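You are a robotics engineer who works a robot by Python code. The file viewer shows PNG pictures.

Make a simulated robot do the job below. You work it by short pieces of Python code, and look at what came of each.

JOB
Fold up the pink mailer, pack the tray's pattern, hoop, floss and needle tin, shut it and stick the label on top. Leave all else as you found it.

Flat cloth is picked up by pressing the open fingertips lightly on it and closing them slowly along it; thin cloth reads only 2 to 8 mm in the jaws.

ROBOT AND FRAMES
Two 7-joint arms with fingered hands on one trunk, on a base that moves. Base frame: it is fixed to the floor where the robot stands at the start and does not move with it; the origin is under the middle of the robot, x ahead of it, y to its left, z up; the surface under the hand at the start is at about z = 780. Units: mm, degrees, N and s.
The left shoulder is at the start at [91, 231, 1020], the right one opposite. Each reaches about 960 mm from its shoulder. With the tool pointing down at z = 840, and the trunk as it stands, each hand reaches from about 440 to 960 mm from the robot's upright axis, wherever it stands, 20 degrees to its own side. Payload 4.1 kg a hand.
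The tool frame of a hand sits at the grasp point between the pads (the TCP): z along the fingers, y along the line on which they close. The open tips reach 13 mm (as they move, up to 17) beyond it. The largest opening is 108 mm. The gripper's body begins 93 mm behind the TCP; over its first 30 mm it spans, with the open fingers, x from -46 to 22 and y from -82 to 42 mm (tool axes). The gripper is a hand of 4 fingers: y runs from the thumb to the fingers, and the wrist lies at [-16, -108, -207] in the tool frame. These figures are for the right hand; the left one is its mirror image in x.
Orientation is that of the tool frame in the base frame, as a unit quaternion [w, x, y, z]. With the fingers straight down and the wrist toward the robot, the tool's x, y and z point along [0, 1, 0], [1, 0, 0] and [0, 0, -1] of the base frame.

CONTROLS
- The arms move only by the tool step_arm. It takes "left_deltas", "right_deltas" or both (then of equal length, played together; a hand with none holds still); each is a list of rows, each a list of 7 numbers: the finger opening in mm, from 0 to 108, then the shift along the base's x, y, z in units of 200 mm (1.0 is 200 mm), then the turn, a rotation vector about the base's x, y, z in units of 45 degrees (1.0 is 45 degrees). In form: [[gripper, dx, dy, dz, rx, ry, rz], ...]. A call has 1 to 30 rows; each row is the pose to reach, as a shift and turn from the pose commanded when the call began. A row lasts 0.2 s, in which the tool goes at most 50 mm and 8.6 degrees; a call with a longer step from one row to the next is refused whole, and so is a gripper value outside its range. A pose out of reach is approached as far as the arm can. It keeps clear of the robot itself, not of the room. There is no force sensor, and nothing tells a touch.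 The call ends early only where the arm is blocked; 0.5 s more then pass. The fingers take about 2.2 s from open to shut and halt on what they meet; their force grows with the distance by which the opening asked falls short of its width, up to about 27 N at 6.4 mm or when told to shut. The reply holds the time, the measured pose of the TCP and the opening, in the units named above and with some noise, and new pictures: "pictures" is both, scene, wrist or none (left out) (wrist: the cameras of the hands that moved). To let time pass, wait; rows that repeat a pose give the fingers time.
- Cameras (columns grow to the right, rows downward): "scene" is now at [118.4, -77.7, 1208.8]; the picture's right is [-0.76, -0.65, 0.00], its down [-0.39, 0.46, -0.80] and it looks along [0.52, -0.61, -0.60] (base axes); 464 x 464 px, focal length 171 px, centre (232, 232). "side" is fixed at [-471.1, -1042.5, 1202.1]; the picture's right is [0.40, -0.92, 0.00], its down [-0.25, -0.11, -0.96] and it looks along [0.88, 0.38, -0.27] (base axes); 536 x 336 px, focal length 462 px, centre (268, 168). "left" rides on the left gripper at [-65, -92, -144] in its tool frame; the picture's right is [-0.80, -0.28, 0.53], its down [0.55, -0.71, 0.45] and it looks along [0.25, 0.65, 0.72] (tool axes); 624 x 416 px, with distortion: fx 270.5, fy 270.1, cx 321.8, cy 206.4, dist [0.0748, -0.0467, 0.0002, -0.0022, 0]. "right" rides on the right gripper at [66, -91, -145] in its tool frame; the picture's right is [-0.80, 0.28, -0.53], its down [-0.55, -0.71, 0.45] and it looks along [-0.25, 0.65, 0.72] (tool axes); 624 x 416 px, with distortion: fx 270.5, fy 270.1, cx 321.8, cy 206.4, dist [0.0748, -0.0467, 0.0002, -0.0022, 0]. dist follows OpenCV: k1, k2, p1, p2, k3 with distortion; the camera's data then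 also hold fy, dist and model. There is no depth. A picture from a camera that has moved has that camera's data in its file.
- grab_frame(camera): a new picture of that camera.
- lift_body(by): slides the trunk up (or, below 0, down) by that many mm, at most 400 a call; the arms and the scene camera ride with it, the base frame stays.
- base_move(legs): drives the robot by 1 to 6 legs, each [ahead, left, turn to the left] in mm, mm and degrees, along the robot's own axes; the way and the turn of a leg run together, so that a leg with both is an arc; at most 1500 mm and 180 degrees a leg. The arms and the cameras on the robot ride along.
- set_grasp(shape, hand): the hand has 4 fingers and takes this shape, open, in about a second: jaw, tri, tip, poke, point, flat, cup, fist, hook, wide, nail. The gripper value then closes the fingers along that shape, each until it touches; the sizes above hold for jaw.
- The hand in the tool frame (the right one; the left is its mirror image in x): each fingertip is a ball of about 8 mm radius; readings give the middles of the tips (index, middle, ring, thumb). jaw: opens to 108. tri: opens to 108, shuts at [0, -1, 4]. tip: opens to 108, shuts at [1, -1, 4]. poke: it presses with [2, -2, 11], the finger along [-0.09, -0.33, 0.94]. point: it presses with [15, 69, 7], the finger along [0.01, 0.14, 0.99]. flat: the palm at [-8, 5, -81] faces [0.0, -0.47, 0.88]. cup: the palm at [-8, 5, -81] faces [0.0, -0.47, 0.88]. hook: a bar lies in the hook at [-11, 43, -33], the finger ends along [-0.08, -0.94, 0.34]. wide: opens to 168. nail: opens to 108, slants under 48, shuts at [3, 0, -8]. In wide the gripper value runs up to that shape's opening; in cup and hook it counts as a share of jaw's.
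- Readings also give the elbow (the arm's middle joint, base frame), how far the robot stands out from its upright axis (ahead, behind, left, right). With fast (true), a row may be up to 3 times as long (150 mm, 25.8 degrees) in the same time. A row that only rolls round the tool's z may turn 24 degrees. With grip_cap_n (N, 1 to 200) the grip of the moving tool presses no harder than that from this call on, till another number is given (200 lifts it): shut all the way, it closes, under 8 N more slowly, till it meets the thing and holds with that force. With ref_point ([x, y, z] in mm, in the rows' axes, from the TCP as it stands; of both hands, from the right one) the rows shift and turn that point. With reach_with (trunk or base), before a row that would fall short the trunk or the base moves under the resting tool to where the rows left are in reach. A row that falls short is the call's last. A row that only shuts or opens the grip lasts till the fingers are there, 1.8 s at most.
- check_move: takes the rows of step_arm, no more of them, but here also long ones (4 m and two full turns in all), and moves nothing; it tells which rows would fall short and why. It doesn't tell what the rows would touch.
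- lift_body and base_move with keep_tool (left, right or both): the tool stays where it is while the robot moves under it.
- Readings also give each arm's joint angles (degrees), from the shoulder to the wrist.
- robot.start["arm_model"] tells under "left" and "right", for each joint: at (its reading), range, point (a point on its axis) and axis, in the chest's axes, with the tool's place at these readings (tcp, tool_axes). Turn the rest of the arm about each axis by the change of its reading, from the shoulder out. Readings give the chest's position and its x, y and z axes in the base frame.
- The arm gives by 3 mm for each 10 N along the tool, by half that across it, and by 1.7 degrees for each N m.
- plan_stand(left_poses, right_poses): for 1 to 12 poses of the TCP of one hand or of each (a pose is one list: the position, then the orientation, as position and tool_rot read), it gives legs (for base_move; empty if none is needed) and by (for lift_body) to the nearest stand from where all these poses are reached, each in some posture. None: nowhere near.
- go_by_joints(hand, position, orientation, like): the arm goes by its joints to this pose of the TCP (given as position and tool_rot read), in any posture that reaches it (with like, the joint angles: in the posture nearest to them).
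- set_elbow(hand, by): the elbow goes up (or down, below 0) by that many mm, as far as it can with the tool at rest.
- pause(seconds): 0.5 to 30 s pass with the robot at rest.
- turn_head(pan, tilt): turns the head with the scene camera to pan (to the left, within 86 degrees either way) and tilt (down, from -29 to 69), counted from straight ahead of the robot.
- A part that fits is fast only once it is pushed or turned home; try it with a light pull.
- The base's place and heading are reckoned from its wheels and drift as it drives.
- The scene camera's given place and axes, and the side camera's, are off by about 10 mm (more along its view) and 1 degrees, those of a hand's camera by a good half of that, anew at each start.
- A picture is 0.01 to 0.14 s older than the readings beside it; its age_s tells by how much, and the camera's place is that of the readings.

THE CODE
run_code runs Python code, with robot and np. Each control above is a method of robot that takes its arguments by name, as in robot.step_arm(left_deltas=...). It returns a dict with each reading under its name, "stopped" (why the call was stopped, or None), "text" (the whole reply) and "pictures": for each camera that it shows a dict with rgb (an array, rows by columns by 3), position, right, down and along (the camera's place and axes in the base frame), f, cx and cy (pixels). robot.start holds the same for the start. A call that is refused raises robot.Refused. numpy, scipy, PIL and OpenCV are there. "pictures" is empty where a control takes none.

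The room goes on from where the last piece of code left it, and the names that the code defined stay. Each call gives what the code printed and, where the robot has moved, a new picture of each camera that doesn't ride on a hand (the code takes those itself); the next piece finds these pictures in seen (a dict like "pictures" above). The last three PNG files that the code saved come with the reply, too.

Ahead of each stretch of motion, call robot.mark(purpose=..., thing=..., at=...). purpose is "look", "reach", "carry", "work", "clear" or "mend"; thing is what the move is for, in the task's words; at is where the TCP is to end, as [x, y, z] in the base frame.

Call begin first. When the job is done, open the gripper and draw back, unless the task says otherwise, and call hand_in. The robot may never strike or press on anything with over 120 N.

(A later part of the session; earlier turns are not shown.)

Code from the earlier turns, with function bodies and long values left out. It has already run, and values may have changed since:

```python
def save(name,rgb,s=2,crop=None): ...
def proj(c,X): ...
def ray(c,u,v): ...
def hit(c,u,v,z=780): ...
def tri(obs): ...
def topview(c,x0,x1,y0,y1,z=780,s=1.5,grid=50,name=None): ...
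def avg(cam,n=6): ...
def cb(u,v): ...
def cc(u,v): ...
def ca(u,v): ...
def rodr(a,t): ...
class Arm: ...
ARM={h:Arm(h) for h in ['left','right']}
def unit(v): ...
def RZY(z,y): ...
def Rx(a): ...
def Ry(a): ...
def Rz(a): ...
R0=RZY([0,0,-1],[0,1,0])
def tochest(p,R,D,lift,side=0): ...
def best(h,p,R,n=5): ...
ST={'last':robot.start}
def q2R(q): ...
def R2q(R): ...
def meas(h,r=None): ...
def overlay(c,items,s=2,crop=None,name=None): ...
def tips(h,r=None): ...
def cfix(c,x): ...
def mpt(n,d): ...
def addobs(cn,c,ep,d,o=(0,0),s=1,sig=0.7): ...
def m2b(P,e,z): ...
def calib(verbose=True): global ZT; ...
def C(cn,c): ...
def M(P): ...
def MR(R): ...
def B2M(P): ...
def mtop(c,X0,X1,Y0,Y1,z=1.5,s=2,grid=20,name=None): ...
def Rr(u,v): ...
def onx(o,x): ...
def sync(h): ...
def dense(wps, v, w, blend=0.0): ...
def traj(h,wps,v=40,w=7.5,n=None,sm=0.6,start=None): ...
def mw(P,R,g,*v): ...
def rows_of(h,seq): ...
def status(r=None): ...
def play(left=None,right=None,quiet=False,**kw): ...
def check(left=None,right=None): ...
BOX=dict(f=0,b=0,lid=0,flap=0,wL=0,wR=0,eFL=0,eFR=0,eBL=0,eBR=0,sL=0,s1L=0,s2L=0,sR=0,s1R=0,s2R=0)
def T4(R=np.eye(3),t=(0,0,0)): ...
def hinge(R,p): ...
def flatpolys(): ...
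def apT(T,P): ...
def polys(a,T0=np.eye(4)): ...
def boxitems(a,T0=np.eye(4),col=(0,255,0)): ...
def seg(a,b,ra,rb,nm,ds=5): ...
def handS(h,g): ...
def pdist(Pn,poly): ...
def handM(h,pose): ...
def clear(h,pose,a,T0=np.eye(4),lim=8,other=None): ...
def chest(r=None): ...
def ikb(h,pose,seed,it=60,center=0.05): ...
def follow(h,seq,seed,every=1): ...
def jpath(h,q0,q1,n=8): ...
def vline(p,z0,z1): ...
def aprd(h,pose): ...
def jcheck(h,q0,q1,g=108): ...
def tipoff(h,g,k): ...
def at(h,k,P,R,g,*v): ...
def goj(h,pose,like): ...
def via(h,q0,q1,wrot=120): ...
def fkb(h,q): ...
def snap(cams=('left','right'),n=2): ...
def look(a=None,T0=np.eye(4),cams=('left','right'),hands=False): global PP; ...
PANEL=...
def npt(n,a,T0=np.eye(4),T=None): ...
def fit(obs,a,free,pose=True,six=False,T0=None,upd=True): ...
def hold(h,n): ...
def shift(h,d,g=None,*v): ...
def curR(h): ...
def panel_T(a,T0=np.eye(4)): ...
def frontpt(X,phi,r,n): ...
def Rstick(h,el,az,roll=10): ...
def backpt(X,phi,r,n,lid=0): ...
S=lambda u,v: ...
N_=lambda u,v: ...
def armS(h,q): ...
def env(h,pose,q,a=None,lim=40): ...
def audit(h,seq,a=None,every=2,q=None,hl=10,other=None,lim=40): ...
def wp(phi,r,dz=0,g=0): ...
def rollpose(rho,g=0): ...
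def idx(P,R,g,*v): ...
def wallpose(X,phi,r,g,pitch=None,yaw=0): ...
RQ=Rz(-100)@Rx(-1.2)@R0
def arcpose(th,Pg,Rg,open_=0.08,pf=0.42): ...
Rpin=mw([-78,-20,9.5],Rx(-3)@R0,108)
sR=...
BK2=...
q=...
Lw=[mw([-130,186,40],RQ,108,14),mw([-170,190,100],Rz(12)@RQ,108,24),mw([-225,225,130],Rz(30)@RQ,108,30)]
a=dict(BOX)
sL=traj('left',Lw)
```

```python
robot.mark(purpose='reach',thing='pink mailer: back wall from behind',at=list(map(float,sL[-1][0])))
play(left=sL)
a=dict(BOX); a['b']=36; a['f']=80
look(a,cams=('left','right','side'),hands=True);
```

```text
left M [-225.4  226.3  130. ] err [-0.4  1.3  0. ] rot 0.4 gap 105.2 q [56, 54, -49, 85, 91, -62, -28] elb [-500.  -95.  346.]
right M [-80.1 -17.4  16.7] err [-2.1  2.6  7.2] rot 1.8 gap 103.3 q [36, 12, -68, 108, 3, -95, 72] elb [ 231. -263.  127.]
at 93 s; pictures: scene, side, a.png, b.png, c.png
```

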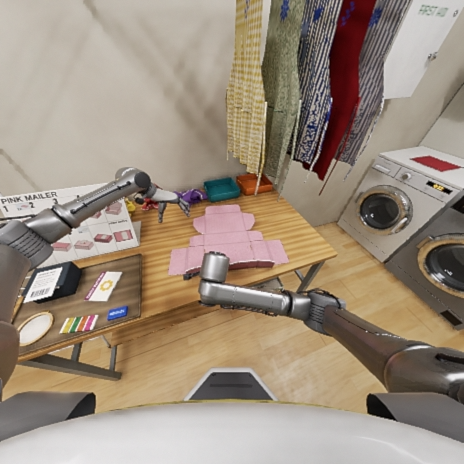

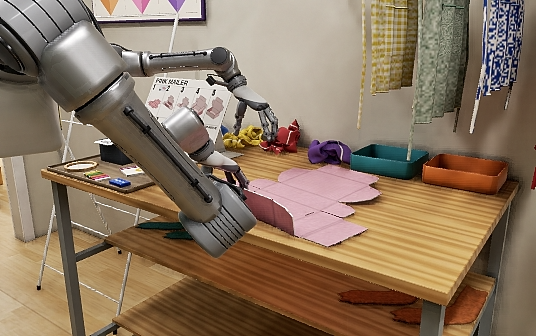

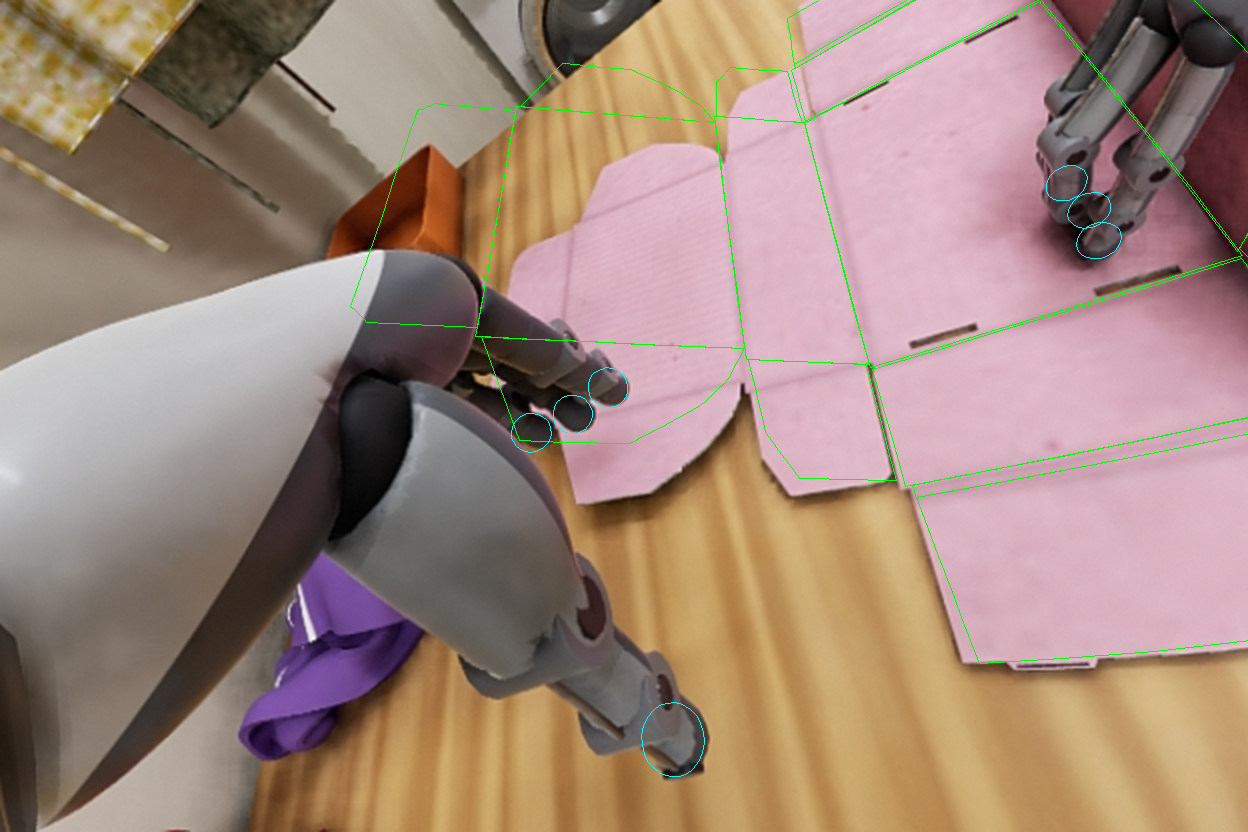

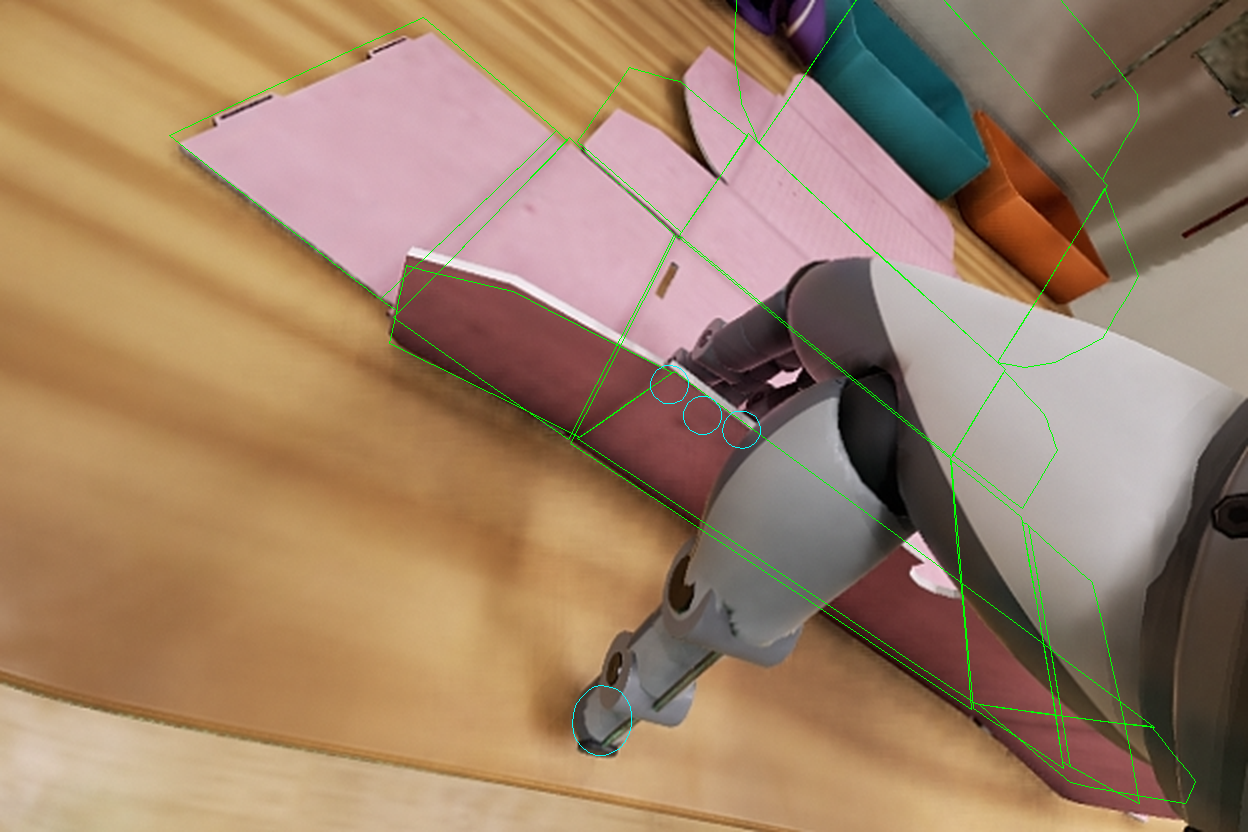

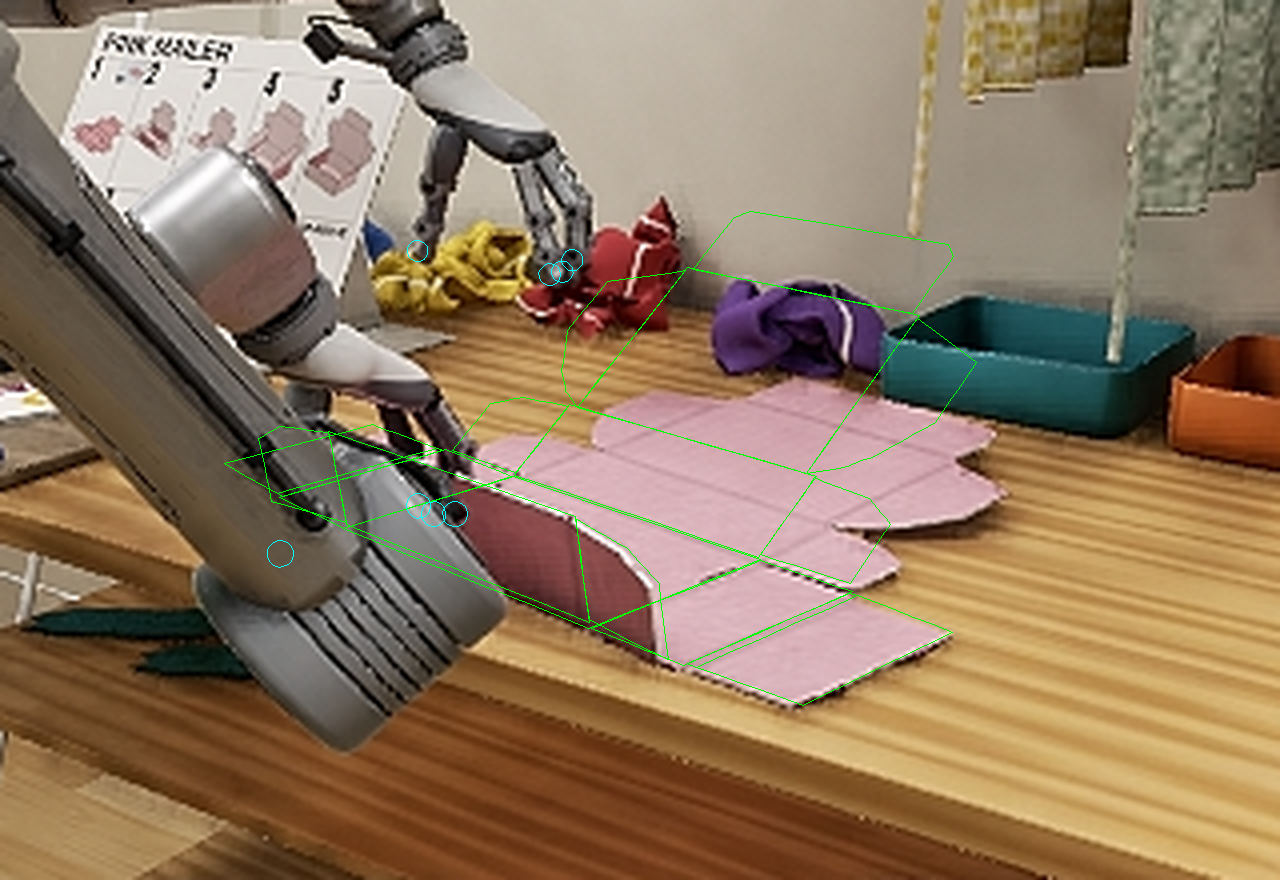

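```python
print(PANEL)
obs=[('left',PP['left'],{'Lw2':(578,503),'Lw1':(650,494),'LeB3':(790,496),'LiB':(964,662),'Ls4':(910,344),'Ls3':(976,327),'Ls2':(1095,290),'Ls1':(1180,270),'Rs4':(845,103),'Rs3':(888,82),'Rs2':(965,42),'Rs1':(1017,18),'Rw2':(605,165),'LB':(872,367)},(0,0),2),
     ('right',PP['right'],{'LiF':(180,145),'LiB':(430,33),'Ls3':(660,296),'Ls4':(679,263),'Lw2':(709,47),'LeB3':(613,109),'LeF3':(413,248)},(0,0),2)]
a=dict(BOX); a['b']=4; a['f']=80
fit(obs,a,['b','lid','wL','wR','sL','f'],upd=False)
```

```text
{'F': 'floor', 'B': 'floor', 's1': 'floor', 's2': 'floor', 's3': 'floor', 's4': 'floor', 'eF1': 'eF', 'eF2': 'eF', 'eF3': 'eF', 'eF4': 'f', 'eB1': 'eB', 'eB2': 'eB', 'eB3': 'eB', 'eB4': 'b', 'oF': 's', 'oB': 's', 'iF': 's2', 'iB': 's2', 'w0': 'lid', 'w1': 'w', 'w2': 'w', 'w3': 'lid', 'f0': 'lid', 'n': 'f', 'f1': 'flap'}
pose [ 476.4 -563.9  -24.4] shift in M [-3.1 -3.1] dth -1.9 {'b': np.float64(-6.0), 'lid': np.float64(15.3), 'wL': np.float64(4.2), 'wR': np.float64(6.4), 'sL': np.float64(-0.7), 'f': np.float64(88.2)} 
 rms 10.02 [(('left', 'Lw1'), [3.7, -1.4]), (('left', 'LeB3'), [-10.5, -15.5]), (('right', 'LeB3'), [17.6, 17.9]), (('right', 'LeF3'), [56.6, 1.8])]
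at 93 s; pictures: none, as the robot has not moved
```

```python
obs=[('left',PP['left'],{'Lw2':(578,503),'Lw1':(650,494),'LeB2':(790,496),'LeB3':(763,458),'LiB':(964,662),'Ls4':(910,344),'Ls3':(976,327),'Ls2':(1095,290),'Ls1':(1180,270),'Rs4':(845,103),'Rs3':(888,82),'Rs2':(965,42),'Rs1':(1017,18),'Rw2':(605,165),'LB':(872,367)},(0,0),2),
     ('right',PP['right'],{'LiF':(180,145),'LiB':(430,33),'Ls3':(660,296),'Ls4':(679,263),'Lw2':(709,47),'LeB2':(613,109),'LeF2':(413,248),'LeF3':(516,274)},(0,0),2),
     ('side',PP['side'],{'Rw2':(1005,492),'Lw2':(650,391),'RiF':(794,707),'RiB':(952,634)},(130,70),4)]
a=dict(BOX); a['b']=4; a['f']=80; a['sL']=0
fit(obs,a,['b','lid','wL','wR','f','eFL'],upd=True)
BOX.update(a); print(BOX)
for n in ['Lw1-','Lw2-','Lf0-','Lf1-','Rf1-']: print(n,npt(n,BOX))
overlay(C('left',PP['left']),boxitems(BOX),2,None,'a.png'); overlay(C('right',PP['right']),boxitems(BOX),2,None,'b.png'); overlay(C('side',PP['side']),boxitems(BOX),4,(130,70,450,290),'c.png');
```

```text
pose [ 476.  -565.4  -24.2] shift in M [-1.7 -2.9] dth -1.7 {'b': np.float64(2.6), 'lid': np.float64(3.7), 'wL': np.float64(-0.9), 'wR': np.float64(0.8), 'f': np.float64(82.2), 'eFL': np.float64(-8.1)} 
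 rms 0.89 []
{'f': 82.16159570291491, 'b': 2.6409099350684637, 'lid': 3.743991092173149, 'flap': 0, 'wL': -0.9468051477485384, 'wR': 0.8194759607661323, 'eFL': -8.137953841940433, 'eFR': -6.925178265799496, 'eBL': 0, 'eBR': 0, 'sL': 0, 's1L': 0, 's2L': 0, 'sR': 0, 's1R': 0, 's2R': 0}
Lw1- [-164.9  282.     9.2]
Lw2- [-164.9  334.    15. ]
Lf0- [-98.2 361.3  19.1]
Lf1- [-95.2 423.9  26.1]
Rf1- [ 95.2 423.9  26.1]
at 93 s; pictures: a.png, b.png, c.png
```

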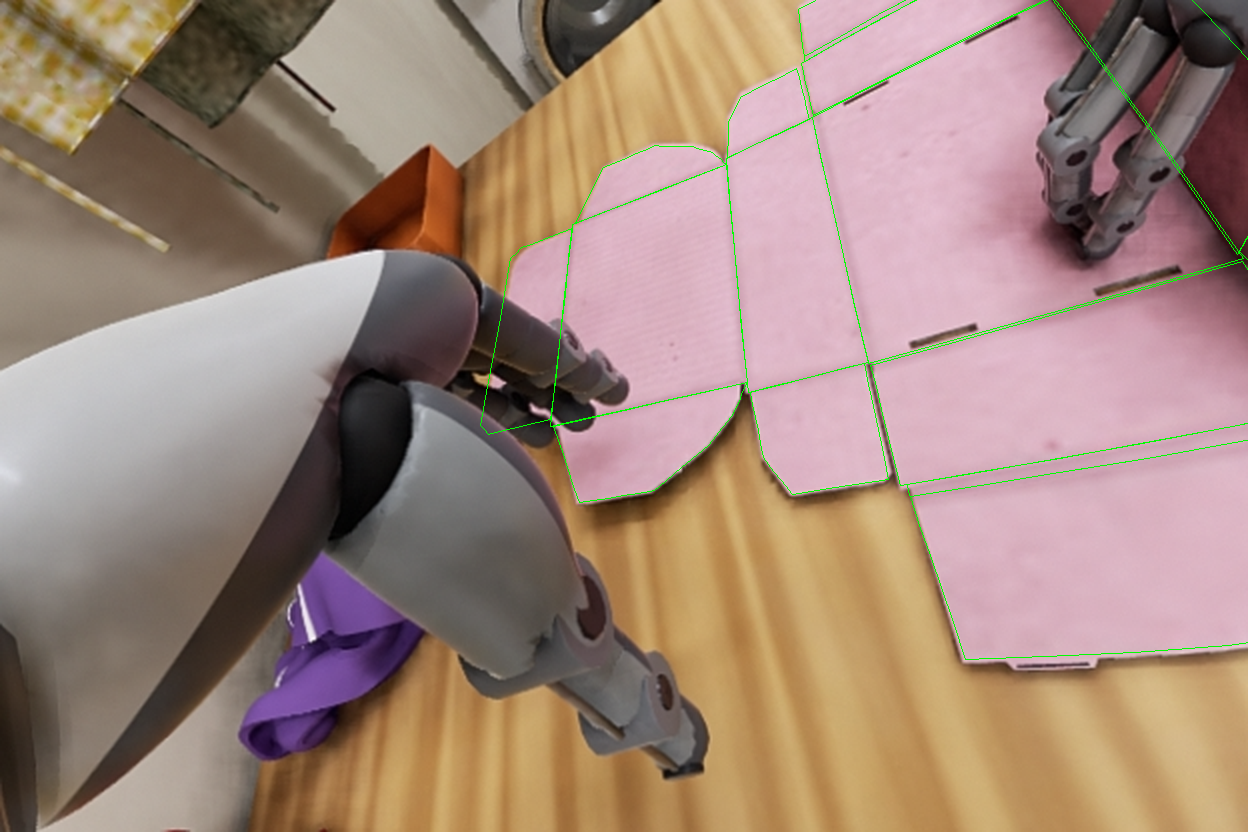

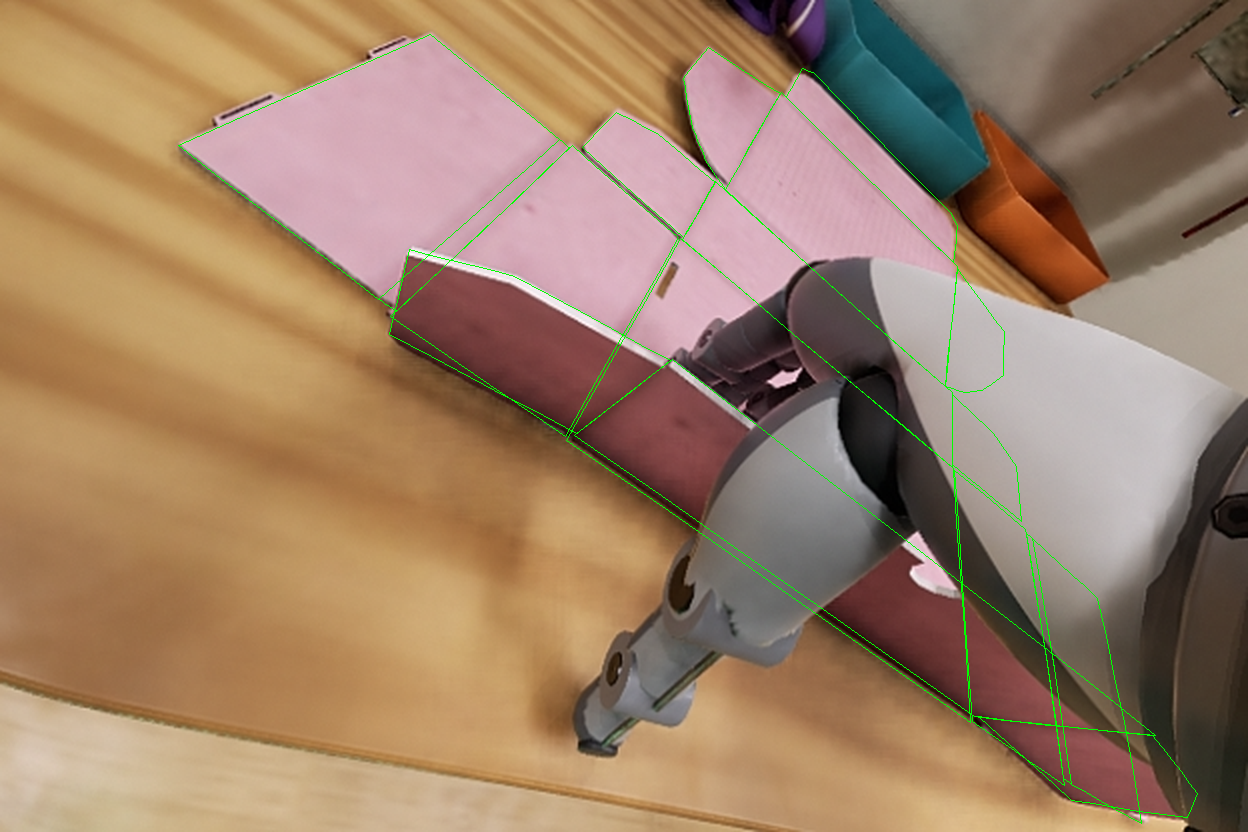

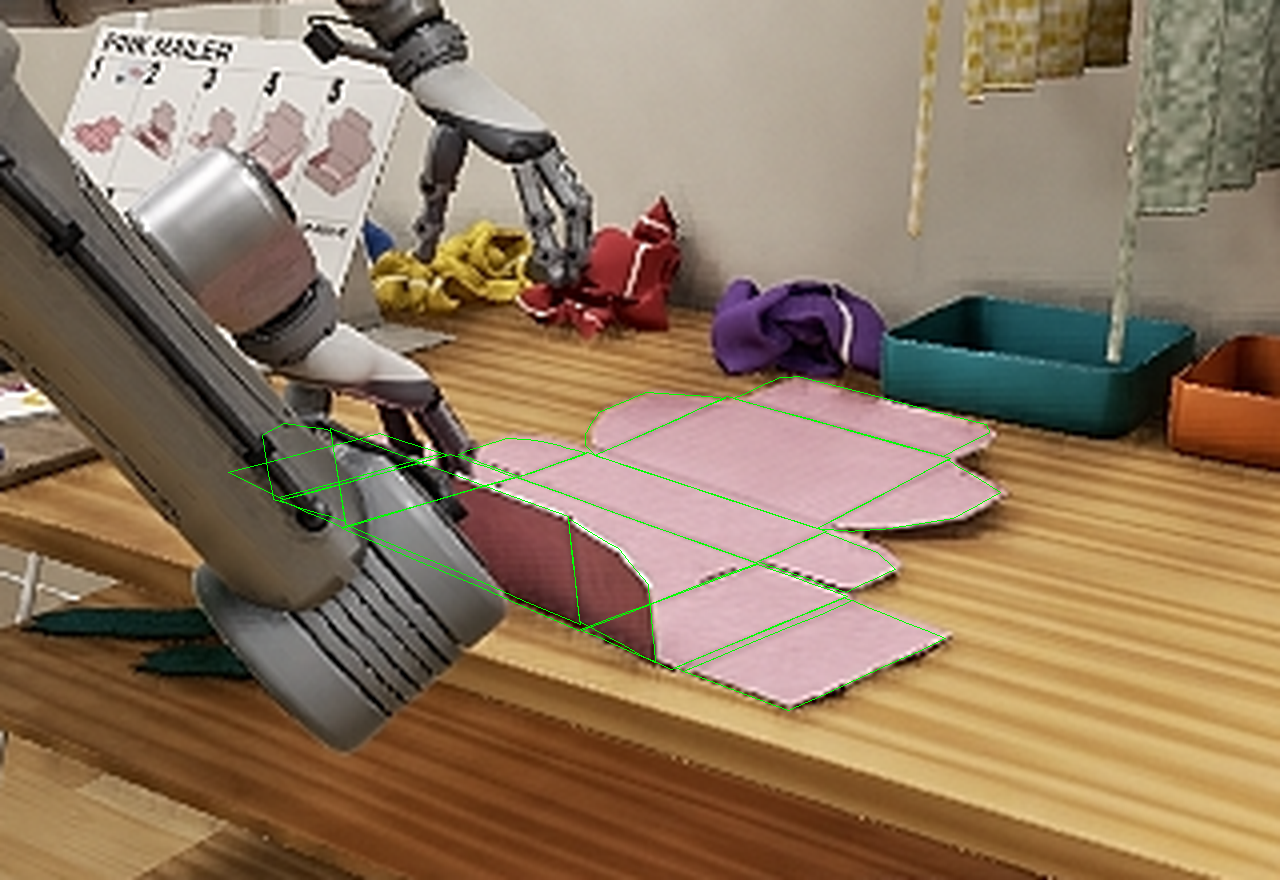

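```python
cl=C('left',PP['left'])
for uv in [(242,735),(262,757),(320,750),(400,660),(422,628),(330,555)]: print(uv,B2M(hit(cl,uv[0]/2,uv[1]/2,790)).round(),B2M(hit(cl,uv[0]/2,uv[1]/2,820)).round())
cs=C('side',PP['side'])
for uv in [(716,362),(770,376),(850,378),(520,308),(590,338),(668,328)]: print('side',uv,B2M(hit(cs,130+uv[0]/4,70+uv[1]/4,781)).round())
print('strap',B2M([650,-799,985]),'shoulder',B2M(chest()[0]+chest()[1]@ARM['left'].fk(np.zeros(7))[2][1]))
q0=np.array(ST['last']['left_joint angles'])
for P in ([-95,380,10],[-150,325,9]):
  for el,az,roll in [(30,10,20),(30,0,20),(30,-15,20),(40,0,20),(40,-15,20),(40,-30,20),(30,-30,20),(40,-15,35)]:
    p=at('left','thumb',P,Rstick('left',el,az,roll),108)
    q,e,Ps=ikb('left',p,q0)
    print(P,el,az,roll,B2M(p[0]).round(),q.round(),round(e,1),env('left',p,q,BOX),{str(k):v for k,v in clear('left',p,BOX,lim=4).items()})
print(ARM['left'].rng)
```

```text
(242, 735) [-291.  647.   10.] [-290.  588.   40.]
(262, 757) [-304.  610.   10.] [-302.  556.   40.]
(320, 750) [-299.  543.   10.] [-297.  496.   40.]
(400, 660) [-247.  481.   10.] [-251.  441.   40.]
(422, 628) [-228.  466.   10.] [-235.  428.   40.]
(330, 555) [-158.  605.   10.] [-173.  550.   40.]
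side (716, 362) [-228.  484.    1.]
side (770, 376) [-167.  484.    1.]
side (850, 378) [-117.  529.    1.]
side (520, 308) [-494.  492.    1.]
side (590, 338) [-363.  461.    1.]
side (668, 328) [-341.  540.    1.]
strap [142.  254.4 204.6] shoulder [-295.4 -429.6  432.3]
[-95, 380, 10] 30 10 20 [-84. 432.  40.] [ -64.  145.   89.    4.  162. -113. -128.] 1444.0 {'table/wrist': 28} {'flap/thumb': -1.5, 'table/thumb': 2.0}
[-95, 380, 10] 30 0 20 [-94. 433.  40.] [ -64.  145.   89.    4.  162. -113. -132.] 1478.6 {'table/wrist': 28} {'flap/thumb': -1.5, 'table/thumb': 2.0}
[-95, 380, 10] 30 -15 20 [-108.  432.   40.] [ 64.  12.  43.  14.  92. -33. -67.] 154.5 {'table/wrist': 28} {'flap/thumb': -1.8, 'table/thumb': 2.0}
[-95, 380, 10] 40 0 20 [-88. 433.  40.] [  71.  -21.  -89.    4. -155.  -94.  -29.] 1235.4 {'table/wr': 37, 'box/wr': -15} {'flap/thumb': -3.5, 'table/thumb': 2.0}
[-95, 380, 10] 40 -15 20 [-103.  433.   40.] [ 68.  13.  10.   4. 119. -23. -70.] 96.4 {} {'flap/thumb': -3.8, 'table/thumb': 2.0}
[-95, 380, 10] 40 -30 20 [-116.  430.   40.] [57.  5.  5. 22. 43. -1. 10.] 0.0 {} {'lid/thumb': 2.1, 'flap/thumb': -4.6, 'table/thumb': 2.0}
[-95, 380, 10] 30 -30 20 [-121.  427.   40.] [ 58.  13. -57.  21.  90.  19.  31.] 4.4 {'table/wrist': 28} {'lid/thumb': 1.3, 'flap/thumb': -2.7, 'wL/thumb': 3.8, 'table/thumb': 2.0}
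[-95, 380, 10] 40 -15 35 [-92. 427.  50.] [ -64.  145.   88.    4.  162. -113. -153.] 1512.0 {} {'flap/thumb': -3.9, 'table/thumb': 2.0}
[-150, 325, 9] 30 10 20 [-139.  377.   39.] [ 56.  26. 144.   4. -29. -53. -47.] 301.6 {'card/wr': -1, 'table/wr': -16, 'tray/wr': -38} {'wL/thumb': -8.9, 'table/thumb': 1.0}
[-150, 325, 9] 30 0 20 [-149.  378.   39.] [ 73.  24.  33.   4. 101. -54. -77.] 379.5 {'table/wrist': 27} {'wL/thumb': -8.7, 'table/thumb': 1.0}
[-150, 325, 9] 30 -15 20 [-163.  377.   39.] [ 43.  14.   8.  43.  91. -27. -29.] 0.0 {'table/wr': 23} {'wL/thumb': -8.4, 'table/thumb': 1.0}
[-150, 325, 9] 40 0 20 [-143.  378.   39.] [ 55.  16.   9.  25.  89. -43. -41.] 24.6 {} {'wL/thumb': -7.6, 'table/thumb': 1.0}
[-150, 325, 9] 40 -15 20 [-158.  378.   39.] [ 45.  26. -36.  51.  75.  -6.  19.] 0.0 {} {'wL/thumb': -7.8, 'table/thumb': 1.0}
[-150, 325, 9] 40 -30 20 [-171.  375.   39.] [ 37.   8.  -5.  52.   3. -10.  57.] 0.0 {} {'wL/thumb': -7.9, 'table/thumb': 1.0}
[-150, 325, 9] 30 -30 20 [-176.  372.   39.] [35.  8. -1. 54. 34. -6. 31.] 0.0 {'table/wrist': 27, 'box/wr': 32} {'wL/thumb': -8.1, 'table/thumb': 1.0}
[-150, 325, 9] 40 -15 35 [-147.  372.   49.] [ 46.  15.   9.  41.  92. -35. -47.] 0.0 {} {'wL/thumb': -7.8, 'table/thumb': 1.0}
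[[ -66.  170.]
 [ -23.  147.]
 [-147.  147.]
 [   2.  144.]
 [-164.  164.]
 [-115.  115.]
 [-172.  172.]]
at 93 s; pictures: none, as the robot has not moved
```

```python
CLOTH=M(np.array([[-245,470,25],[-200,490,30],[-150,500,25],[-120,530,20],[-290,520,25]]))
def mkBK(roll0=28,roll1=25):
    K=[]
    def add(P,el,az,roll,b,lid,w,v):
        a=dict(BOX); a.update(b=b,lid=lid,wL=w); K.append((at('left','thumb',P,Rstick('left',el,az,roll),108,v),a))
    add([-186,316,8.5],33,-16,roll0,2.6,3.7,0,20)
    add([-138,326,9.5],33,-16,roll0,8,7,2,9)
    for (b,lid,w,X,r,n,el,az,v) in [(15,12,7,-136,171,20,32,-13,12),(25,17,11,-135,166,13,30,-6,16),(36,24,14,-132,158,6,29,4,18),(48,27,10,-122,140,6,28,12,18),(60,22,3,-106,112,8,28,14,16),(73,10,0,-96,82,8.5,28,14,14),
                              (86,0,0,-94,62,8.5,30,13,12),(100,0,0,-92,61,8,32,8,10),(113,0,0,-92,61,8,35,2,10),(124,0,0,-92,61,8,38,-3,8),(135,0,0,-92,61,8,40,-6,6)]:
        add(backpt(X,b,r,n+0.9,lid),el,az,roll0 if b<40 else roll1,b,lid,w,v)
    return K
Rnow=(meas('right')[0],meas('right')[1],108)
for r0,r1 in [(28,25),(22,15)]:
    q=q0.copy(); print(r0,r1)
    for p,a in mkBK(r0,r1):
        for it in range(3): q,e,Ps=ikb('left',p,q,20,0.02)
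        A,N=handS('left',108); Pn=p[0]+A[:,:3]@p[1].T; cd=(np.linalg.norm(Pn[:,None]-CLOTH[None],axis=2)-A[:,3:4]).min()-30
        print(a['b'],B2M(p[0]+p[1]@tipoff('left',108,'thumb')).round(),q.round(),round(e,1),'cloth',round(cd),env('left',p,q,a),{str(k):v for k,v in clear('left',p,a,lim=8,other=Rnow).items()})
```

```text
28 25
2.6 [-186.  316.    8.] [ 41.  20.   2.  45. 105. -30. -41.] 0.0 cloth 20 {'card/wrist': 38, 'table/wr': 24, 'tray/wr': 30} {'table/thumb': 0.5}
8 [-138.  326.   10.] [ 45.  14.   8.  41.  98. -30. -43.] 0.0 cloth 27 {'table/wr': 25} {'wL/thumb': -6.9, 'table/thumb': 1.5}
15 [-136.  316.   46.] [ 41.  16.   2.  53.  91. -29. -27.] 0.0 cloth 56 {} {'wL/thumb': -8.3}
25 [-135.  293.   84.] [ 39.  18.   2.  60.  90. -36. -20.] 0.0 cloth 100 {} {'wL/thumb': -5.3}
36 [-132.  256.  115.] [ 38.  19.   3.  66.  91. -47. -18.] 0.0 cloth 149 {} {'wL/thumb': 0.0}
48 [-122.  221.  119.] [ 36.  19.   2.  70.  92. -53. -14.] 0.0 cloth 175 {} {'wL/thumb': 1.0}
60 [-106.  199.  102.] [ 34.  17.   2.  73.  91. -54. -14.] 0.0 cloth 185 {} {'lid/thumb': 0.2, 'wL/thumb': 0.1}
73 [-96. 180.  79.] [ 31.  16.   1.  75.  91. -53. -16.] 0.0 cloth 191 {} {'b/thumb': 5.8, 'lid/thumb': 0.5, 'wL/thumb': 1.3}
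86 [-94. 163.  62.] [ 27.  16.  -1.  79.  88. -50. -14.] 0.0 cloth 203 {} {'b/thumb': 0.5, 'lid/thumb': 1.5, 'wL/thumb': 1.6, 'eBL/thumb': 2.8}
100 [-92. 147.  63.] [ 23.  17.  -6.  89.  79. -43.  -5.] 0.0 cloth 217 {} {'b/thumb': 0.0, 'lid/thumb': 2.1, 'wL/thumb': 2.4, 'eBL/thumb': 4.0}
113 [-92. 133.  61.] [ 18.  17. -11.  97.  64. -36.   8.] 0.0 cloth 228 {'tray/fore': 37} {'b/thumb': -0.0, 'lid/thumb': 2.9, 'wL/thumb': 3.2, 'eBL/thumb': 5.2}
124 [-92. 122.  56.] [ 15.  16. -13. 101.  49. -34.  19.] 0.0 cloth 236 {'tray/fore': 38, 'box/fore': 34} {'b/thumb': -0.0, 'lid/thumb': 3.4, 'wL/cam': 5.7, 'wL/thumb': 4.1, 'eBL/thumb': 6.7}
135 [-92. 112.  50.] [ 13.  14. -14. 103.  39. -34.  25.] 0.0 cloth 244 {'box/fore': 26} {'b/thumb': 0.0, 'lid/thumb': 4.0, 'wL/thumb': 5.4}
22 15
2.6 [-186.  316.    8.] [ 40.  23.  -8.  50. 101. -21. -24.] 0.0 cloth 11 {'table/wr': 31, 'tray/wr': 36} {'table/thumb': 0.5}
8 [-138.  326.   10.] [ 43.  17.  -5.  46.  95. -20. -25.] 0.0 cloth 19 {'table/wr': 32} {'wL/thumb': -6.6, 'table/thumb': 1.5}
15 [-136.  316.   46.] [ 40.  21. -12.  56.  86. -19.  -7.] 0.0 cloth 45 {} {'wL/thumb': -7.9}
25 [-135.  293.   84.] [ 39.  23. -10.  64.  87. -27.  -5.] 0.0 cloth 88 {} {'wL/thumb': -4.9}
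36 [-132.  256.  115.] [ 37.  24.  -7.  69.  91. -39.  -6.] 0.0 cloth 138 {} {'wL/thumb': 0.5}
48 [-122.  221.  119.] [ 36.  25.  -9.  75.  88. -43.   4.] 0.0 cloth 159 {} {'wL/thumb': 1.0}
60 [-106.  199.  102.] [ 33.  23.  -9.  77.  87. -44.   3.] 0.0 cloth 171 {} {'lid/thumb': 0.2, 'wL/thumb': 0.1}
73 [-96. 180.  79.] [ 30.  21.  -9.  79.  86. -43.   2.] 0.0 cloth 179 {} {'b/thumb': 5.8, 'lid/thumb': 0.5, 'wL/thumb': 1.5}
86 [-94. 163.  62.] [ 27.  21. -11.  83.  81. -41.   5.] 0.0 cloth 191 {} {'b/thumb': 0.5, 'lid/thumb': 1.8, 'wL/thumb': 1.8, 'eBL/thumb': 3.1}
100 [-92. 147.  63.] [ 23.  22. -15.  91.  67. -35.  18.] 0.0 cloth 205 {} {'b/thumb': 0.0, 'lid/thumb': 2.4, 'wL/thumb': 2.6, 'eBL/thumb': 4.3}
113 [-92. 133.  61.] [ 18.  20. -17.  98.  48. -33.  32.] 0.0 cloth 218 {'tray/fore': 38} {'b/thumb': 0.0, 'lid/thumb': 3.1, 'wL/cam': 6.5, 'wL/thumb': 3.4, 'eBL/thumb': 5.4}
124 [-92. 122.  56.] [ 15.  16. -16. 101.  33. -35.  40.] 0.0 cloth 227 {'tray/fore': 38, 'box/fore': 27} {'b/thumb': -0.0, 'lid/thumb': 3.5, 'wL/thumb': 4.3, 'eBL/thumb': 6.9}
135 [-92. 112.  50.] [ 13.  15. -17. 103.  25. -36.  45.] 0.0 cloth 235 {'box/fore': 18} {'b/thumb': 0.0, 'lid/thumb': 4.1, 'wL/thumb': 5.6}
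at 93 s; pictures: none, as the robot has not moved
```

```python
KK=mkBK(26,22)
Re=Rstick('left',33,-16,26)
print(B2M(tips('left'))[3])
sL=traj('left',[at('left','thumb',[-200,311,55],Rstick('left',37,-18,26),108,30),at('left','thumb',[-188,315,16],Re,108,15),KK[0][0][:3]+(6,)],w=7)
audit('left',sL,BOX,every=1,hl=15)
check(left=sL)
for p in sL:
    A,N=handS('left',108); Pn=p[0]+A[:,:3]@p[1].T; print(round((np.linalg.norm(Pn[:,None]-CLOTH[None],axis=2)-A[:,3:4]).min()-30),end=' ')
print(B2M(KK[0][0][0]+KK[0][0][1]@tipoff('left',108,'ring')),B2M(KK[1][0][0]+KK[1][0][1]@tipoff('left',108,'ring')))
```

```text
[-289.5  206.6  128.8]
0 [-229.  227.  128.] 108 [55, 53, -48, 83, 90, -60, -27]  {} {}
1 [-227.  237.  125.] 108 [53, 52, -46, 82, 91, -56, -25]  {} {}
2 [-226.  248.  122.] 108 [51, 51, -44, 80, 92, -53, -23]  {} {}
3 [-224.  259.  119.] 108 [49, 50, -42, 79, 92, -49, -21]  {} {}
4 [-222.  270.  116.] 108 [48, 49, -40, 77, 92, -46, -19]  {} {}
5 [-220.  281.  113.] 108 [46, 48, -37, 76, 92, -42, -17]  {} {}
6 [-219.  292.  109.] 108 [44, 46, -35, 75, 92, -38, -15]  {} {}
7 [-217.  303.  106.] 108 [42, 44, -33, 73, 91, -34, -12]  {} {}
8 [-215.  314.  103.] 108 [41, 42, -32, 72, 90, -29, -9]  {} {}
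9 [-213.  325.  100.] 108 [40, 40, -30, 71, 88, -25, -5]  {} {}
10 [-212.  336.   97.] 108 [39, 38, -29, 70, 86, -20, -1]  {} {}
11 [-210.  347.   93.] 108 [38, 36, -28, 68, 82, -16, 5]  {} {}
12 [-208.  357.   89.] 108 [38, 33, -27, 66, 80, -12, 9]  {} {}
13 [-205.  362.   79.] 108 [38, 31, -25, 62, 91, -11, -2]  {} {}
14 [-201.  364.   66.] 108 [39, 27, -16, 57, 102, -17, -20]  {} {}
15 [-197.  365.   53.] 108 [39, 23, -7, 51, 104, -23, -30]  {'table/wr': 38, 'tray/wr': 38} {'table/thumb': 10.8}
16 [-195.  366.   46.] 108 [40, 21, -3, 48, 104, -26, -34]  {'table/wr': 29, 'tray/wr': 33} {'wL/thumb': 13.2, 'table/thumb': 3.4}
17 [-194.  366.   43.] 108 [40, 20, -1, 47, 103, -27, -36]  {'table/wr': 26, 'tray/wr': 32} {'wL/thumb': 12.9, 'table/thumb': 0.5}
left 18 every row is in reach
left fingertips at the last pose, as now bent (base frame): [[938.0, -557.0, 857.0], [948.0, -550.0, 843.0], [957.0, -538.0, 831.0], [840.0, -524.0, 789.0]]
189 177 164 152 140 128 116 105 94 83 72 62 51 40 30 22 18 16 [-221.7  428.    50.6] [-173.7  438.    51.6]
at 93 s; pictures: scene, side
```

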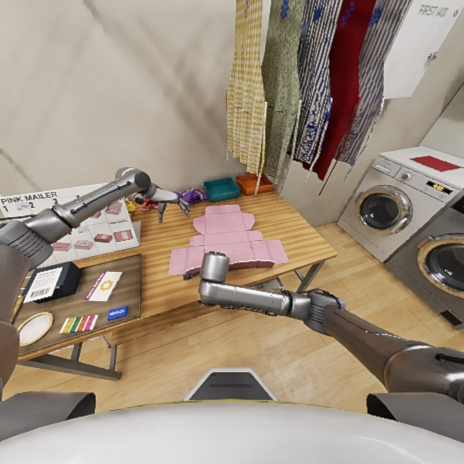

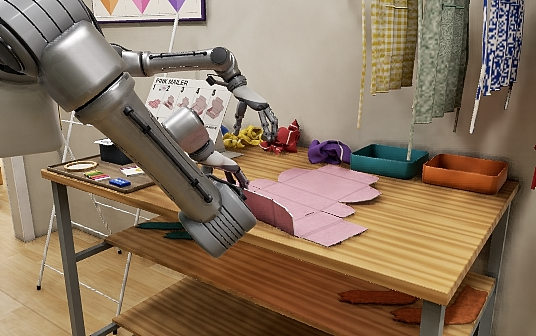

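```python
sL=traj('left',[at('left','thumb',[-200,311,50],Rstick('left',40,-15,29),108,30),at('left','thumb',[-188,315,16],Re,108,12),KK[0][0][:3]+(6,)],w=7)
robot.mark(purpose='reach',thing='pink mailer: under the lid wing',at=list(map(float,sL[-1][0])))
play(left=sL)
look(BOX,cams=('left','right','side'),hands=True); print(B2M(tips('left')))
```

```text
left M [-194.1  364.5   44.7] err [ 0.1 -1.5  1.4] rot 0.2 gap 105.6 q [41, 23, -6, 46, 110, -25, -37] elb [-366. -132.  190.]
right M [-79.  -21.2  16. ] err [-3.2 -1.8  6.5] rot 1.8 gap 104.6 q [36, 12, -68, 108, 3, -95, 72] elb [ 240. -253.  127.]
[[-196.3  416.3   78. ]
 [-206.8  423.4   63.1]
 [-221.5  426.    51.9]
 [-186.5  314.6   11.2]]
at 97 s; pictures: scene, side, a.png, b.png, c.png
```

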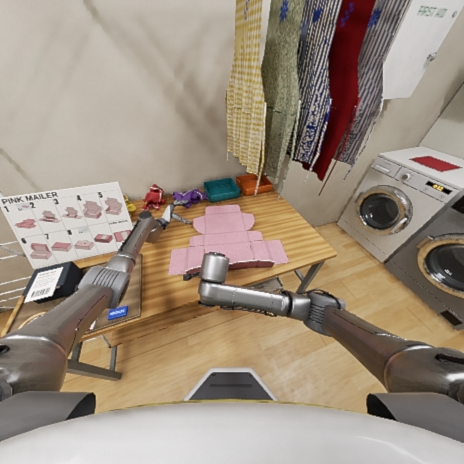

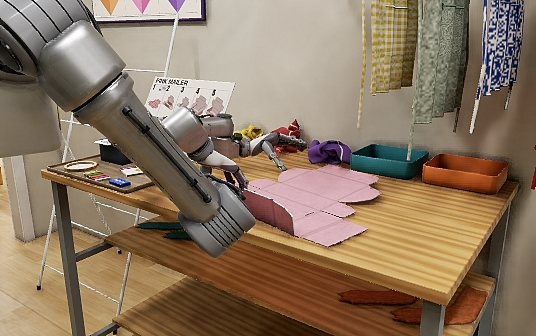

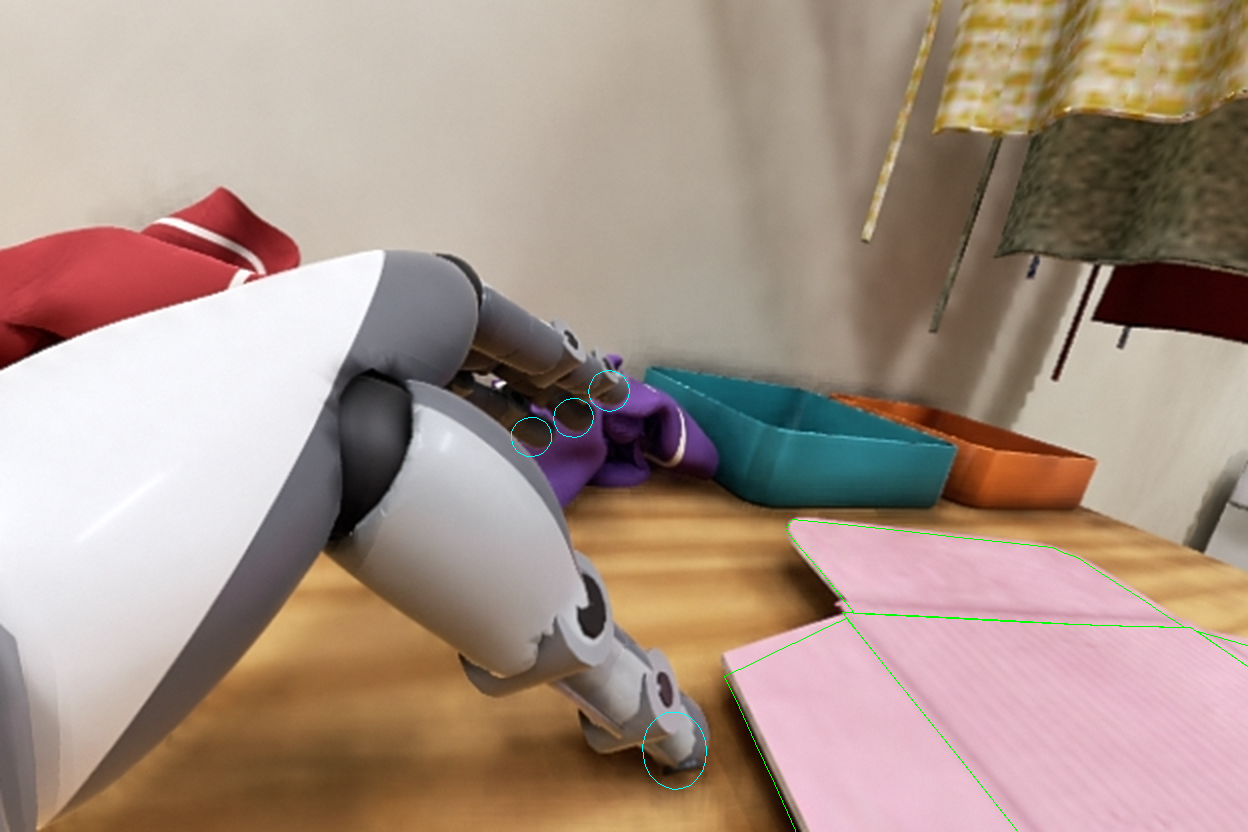

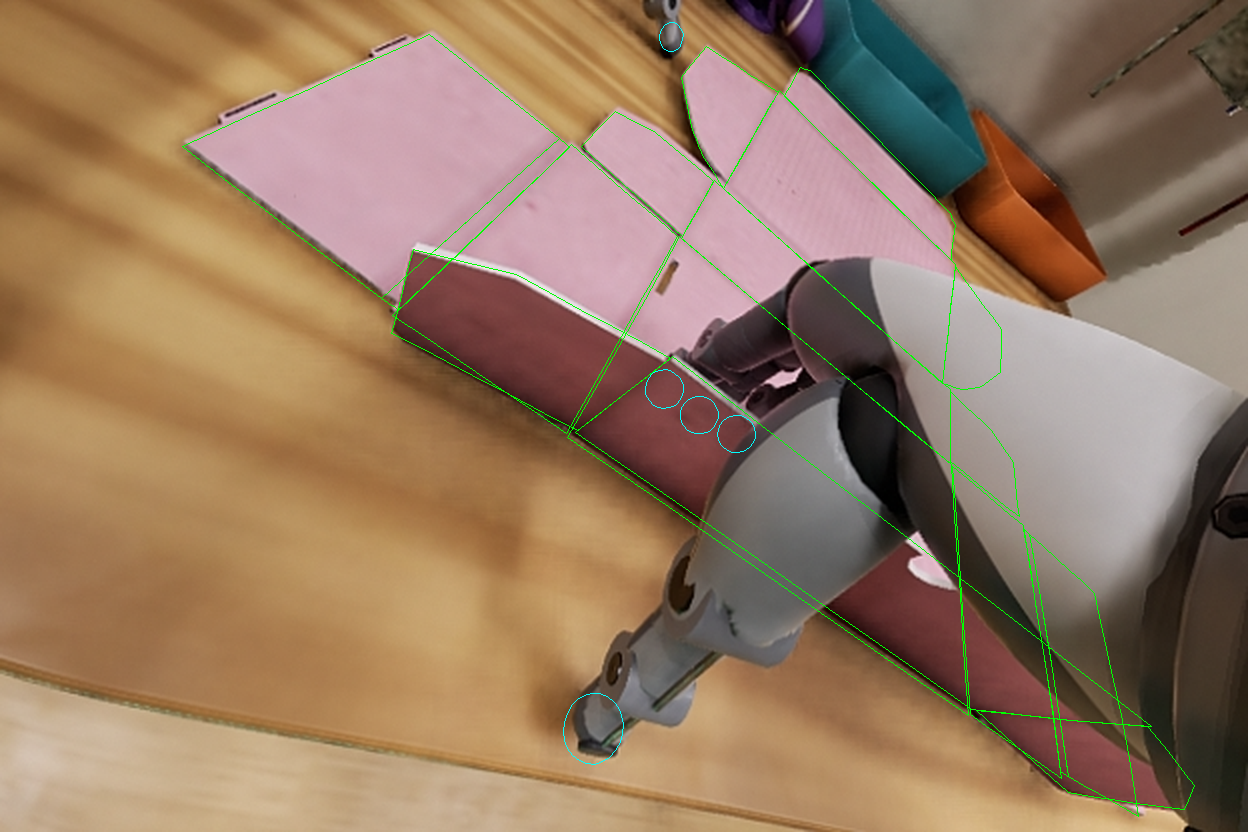

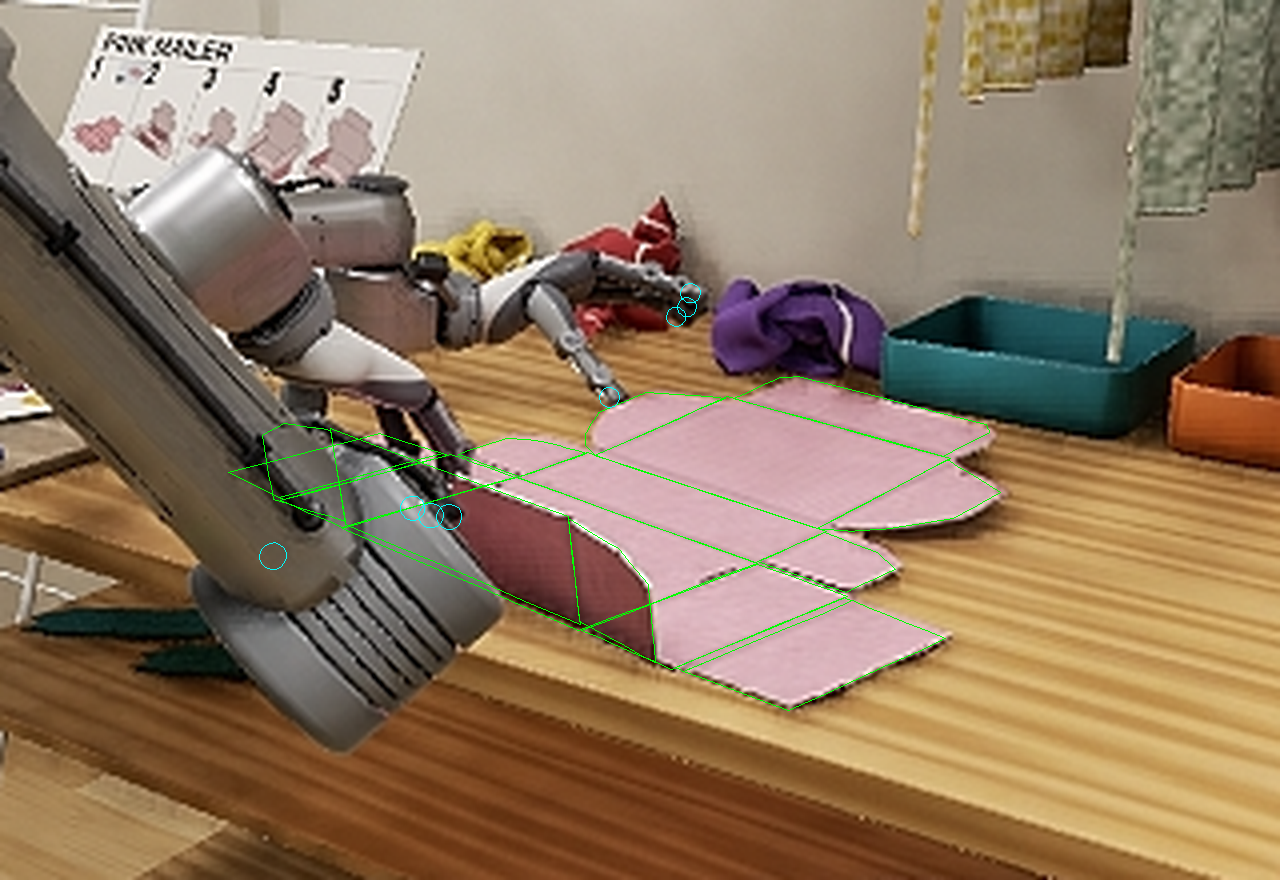

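```python
sL=traj('left',[at('left','thumb',[-176,322,6.8],Re,108,7),at('left','thumb',[-160,326,6.8],Re,108,7),at('left','thumb',[-138,329,8.5],Re,108,8)])
robot.mark(purpose='work',thing='pink mailer: get under the lid',at=list(map(float,sL[-1][0])))
play(left=sL)
a=dict(BOX); a.update(b=8,lid=7,wL=2)
look(a,cams=('left','right','side'),hands=True); print(B2M(tips('left')))
```

```text
left M [-147.5  379.8   45.1] err [-1.2  0.8  1.8] rot 0.4 gap 105.0 q [46, 18, -3, 39, 109, -25, -42] elb [-326. -111.  207.]
right M [-78.9 -21.2  16.1] err [-3.1 -1.9  6.6] rot 1.8 gap 104.9 q [36, 12, -68, 108, 3, -95, 72] elb [ 236. -252.  132.]
[[-149.4  431.7   78.2]
 [-159.8  438.8   63.4]
 [-174.6  441.5   52.2]
 [-140.4  329.1   10.4]]
at 99 s; pictures: scene, side, a.png, b.png, c.png
```

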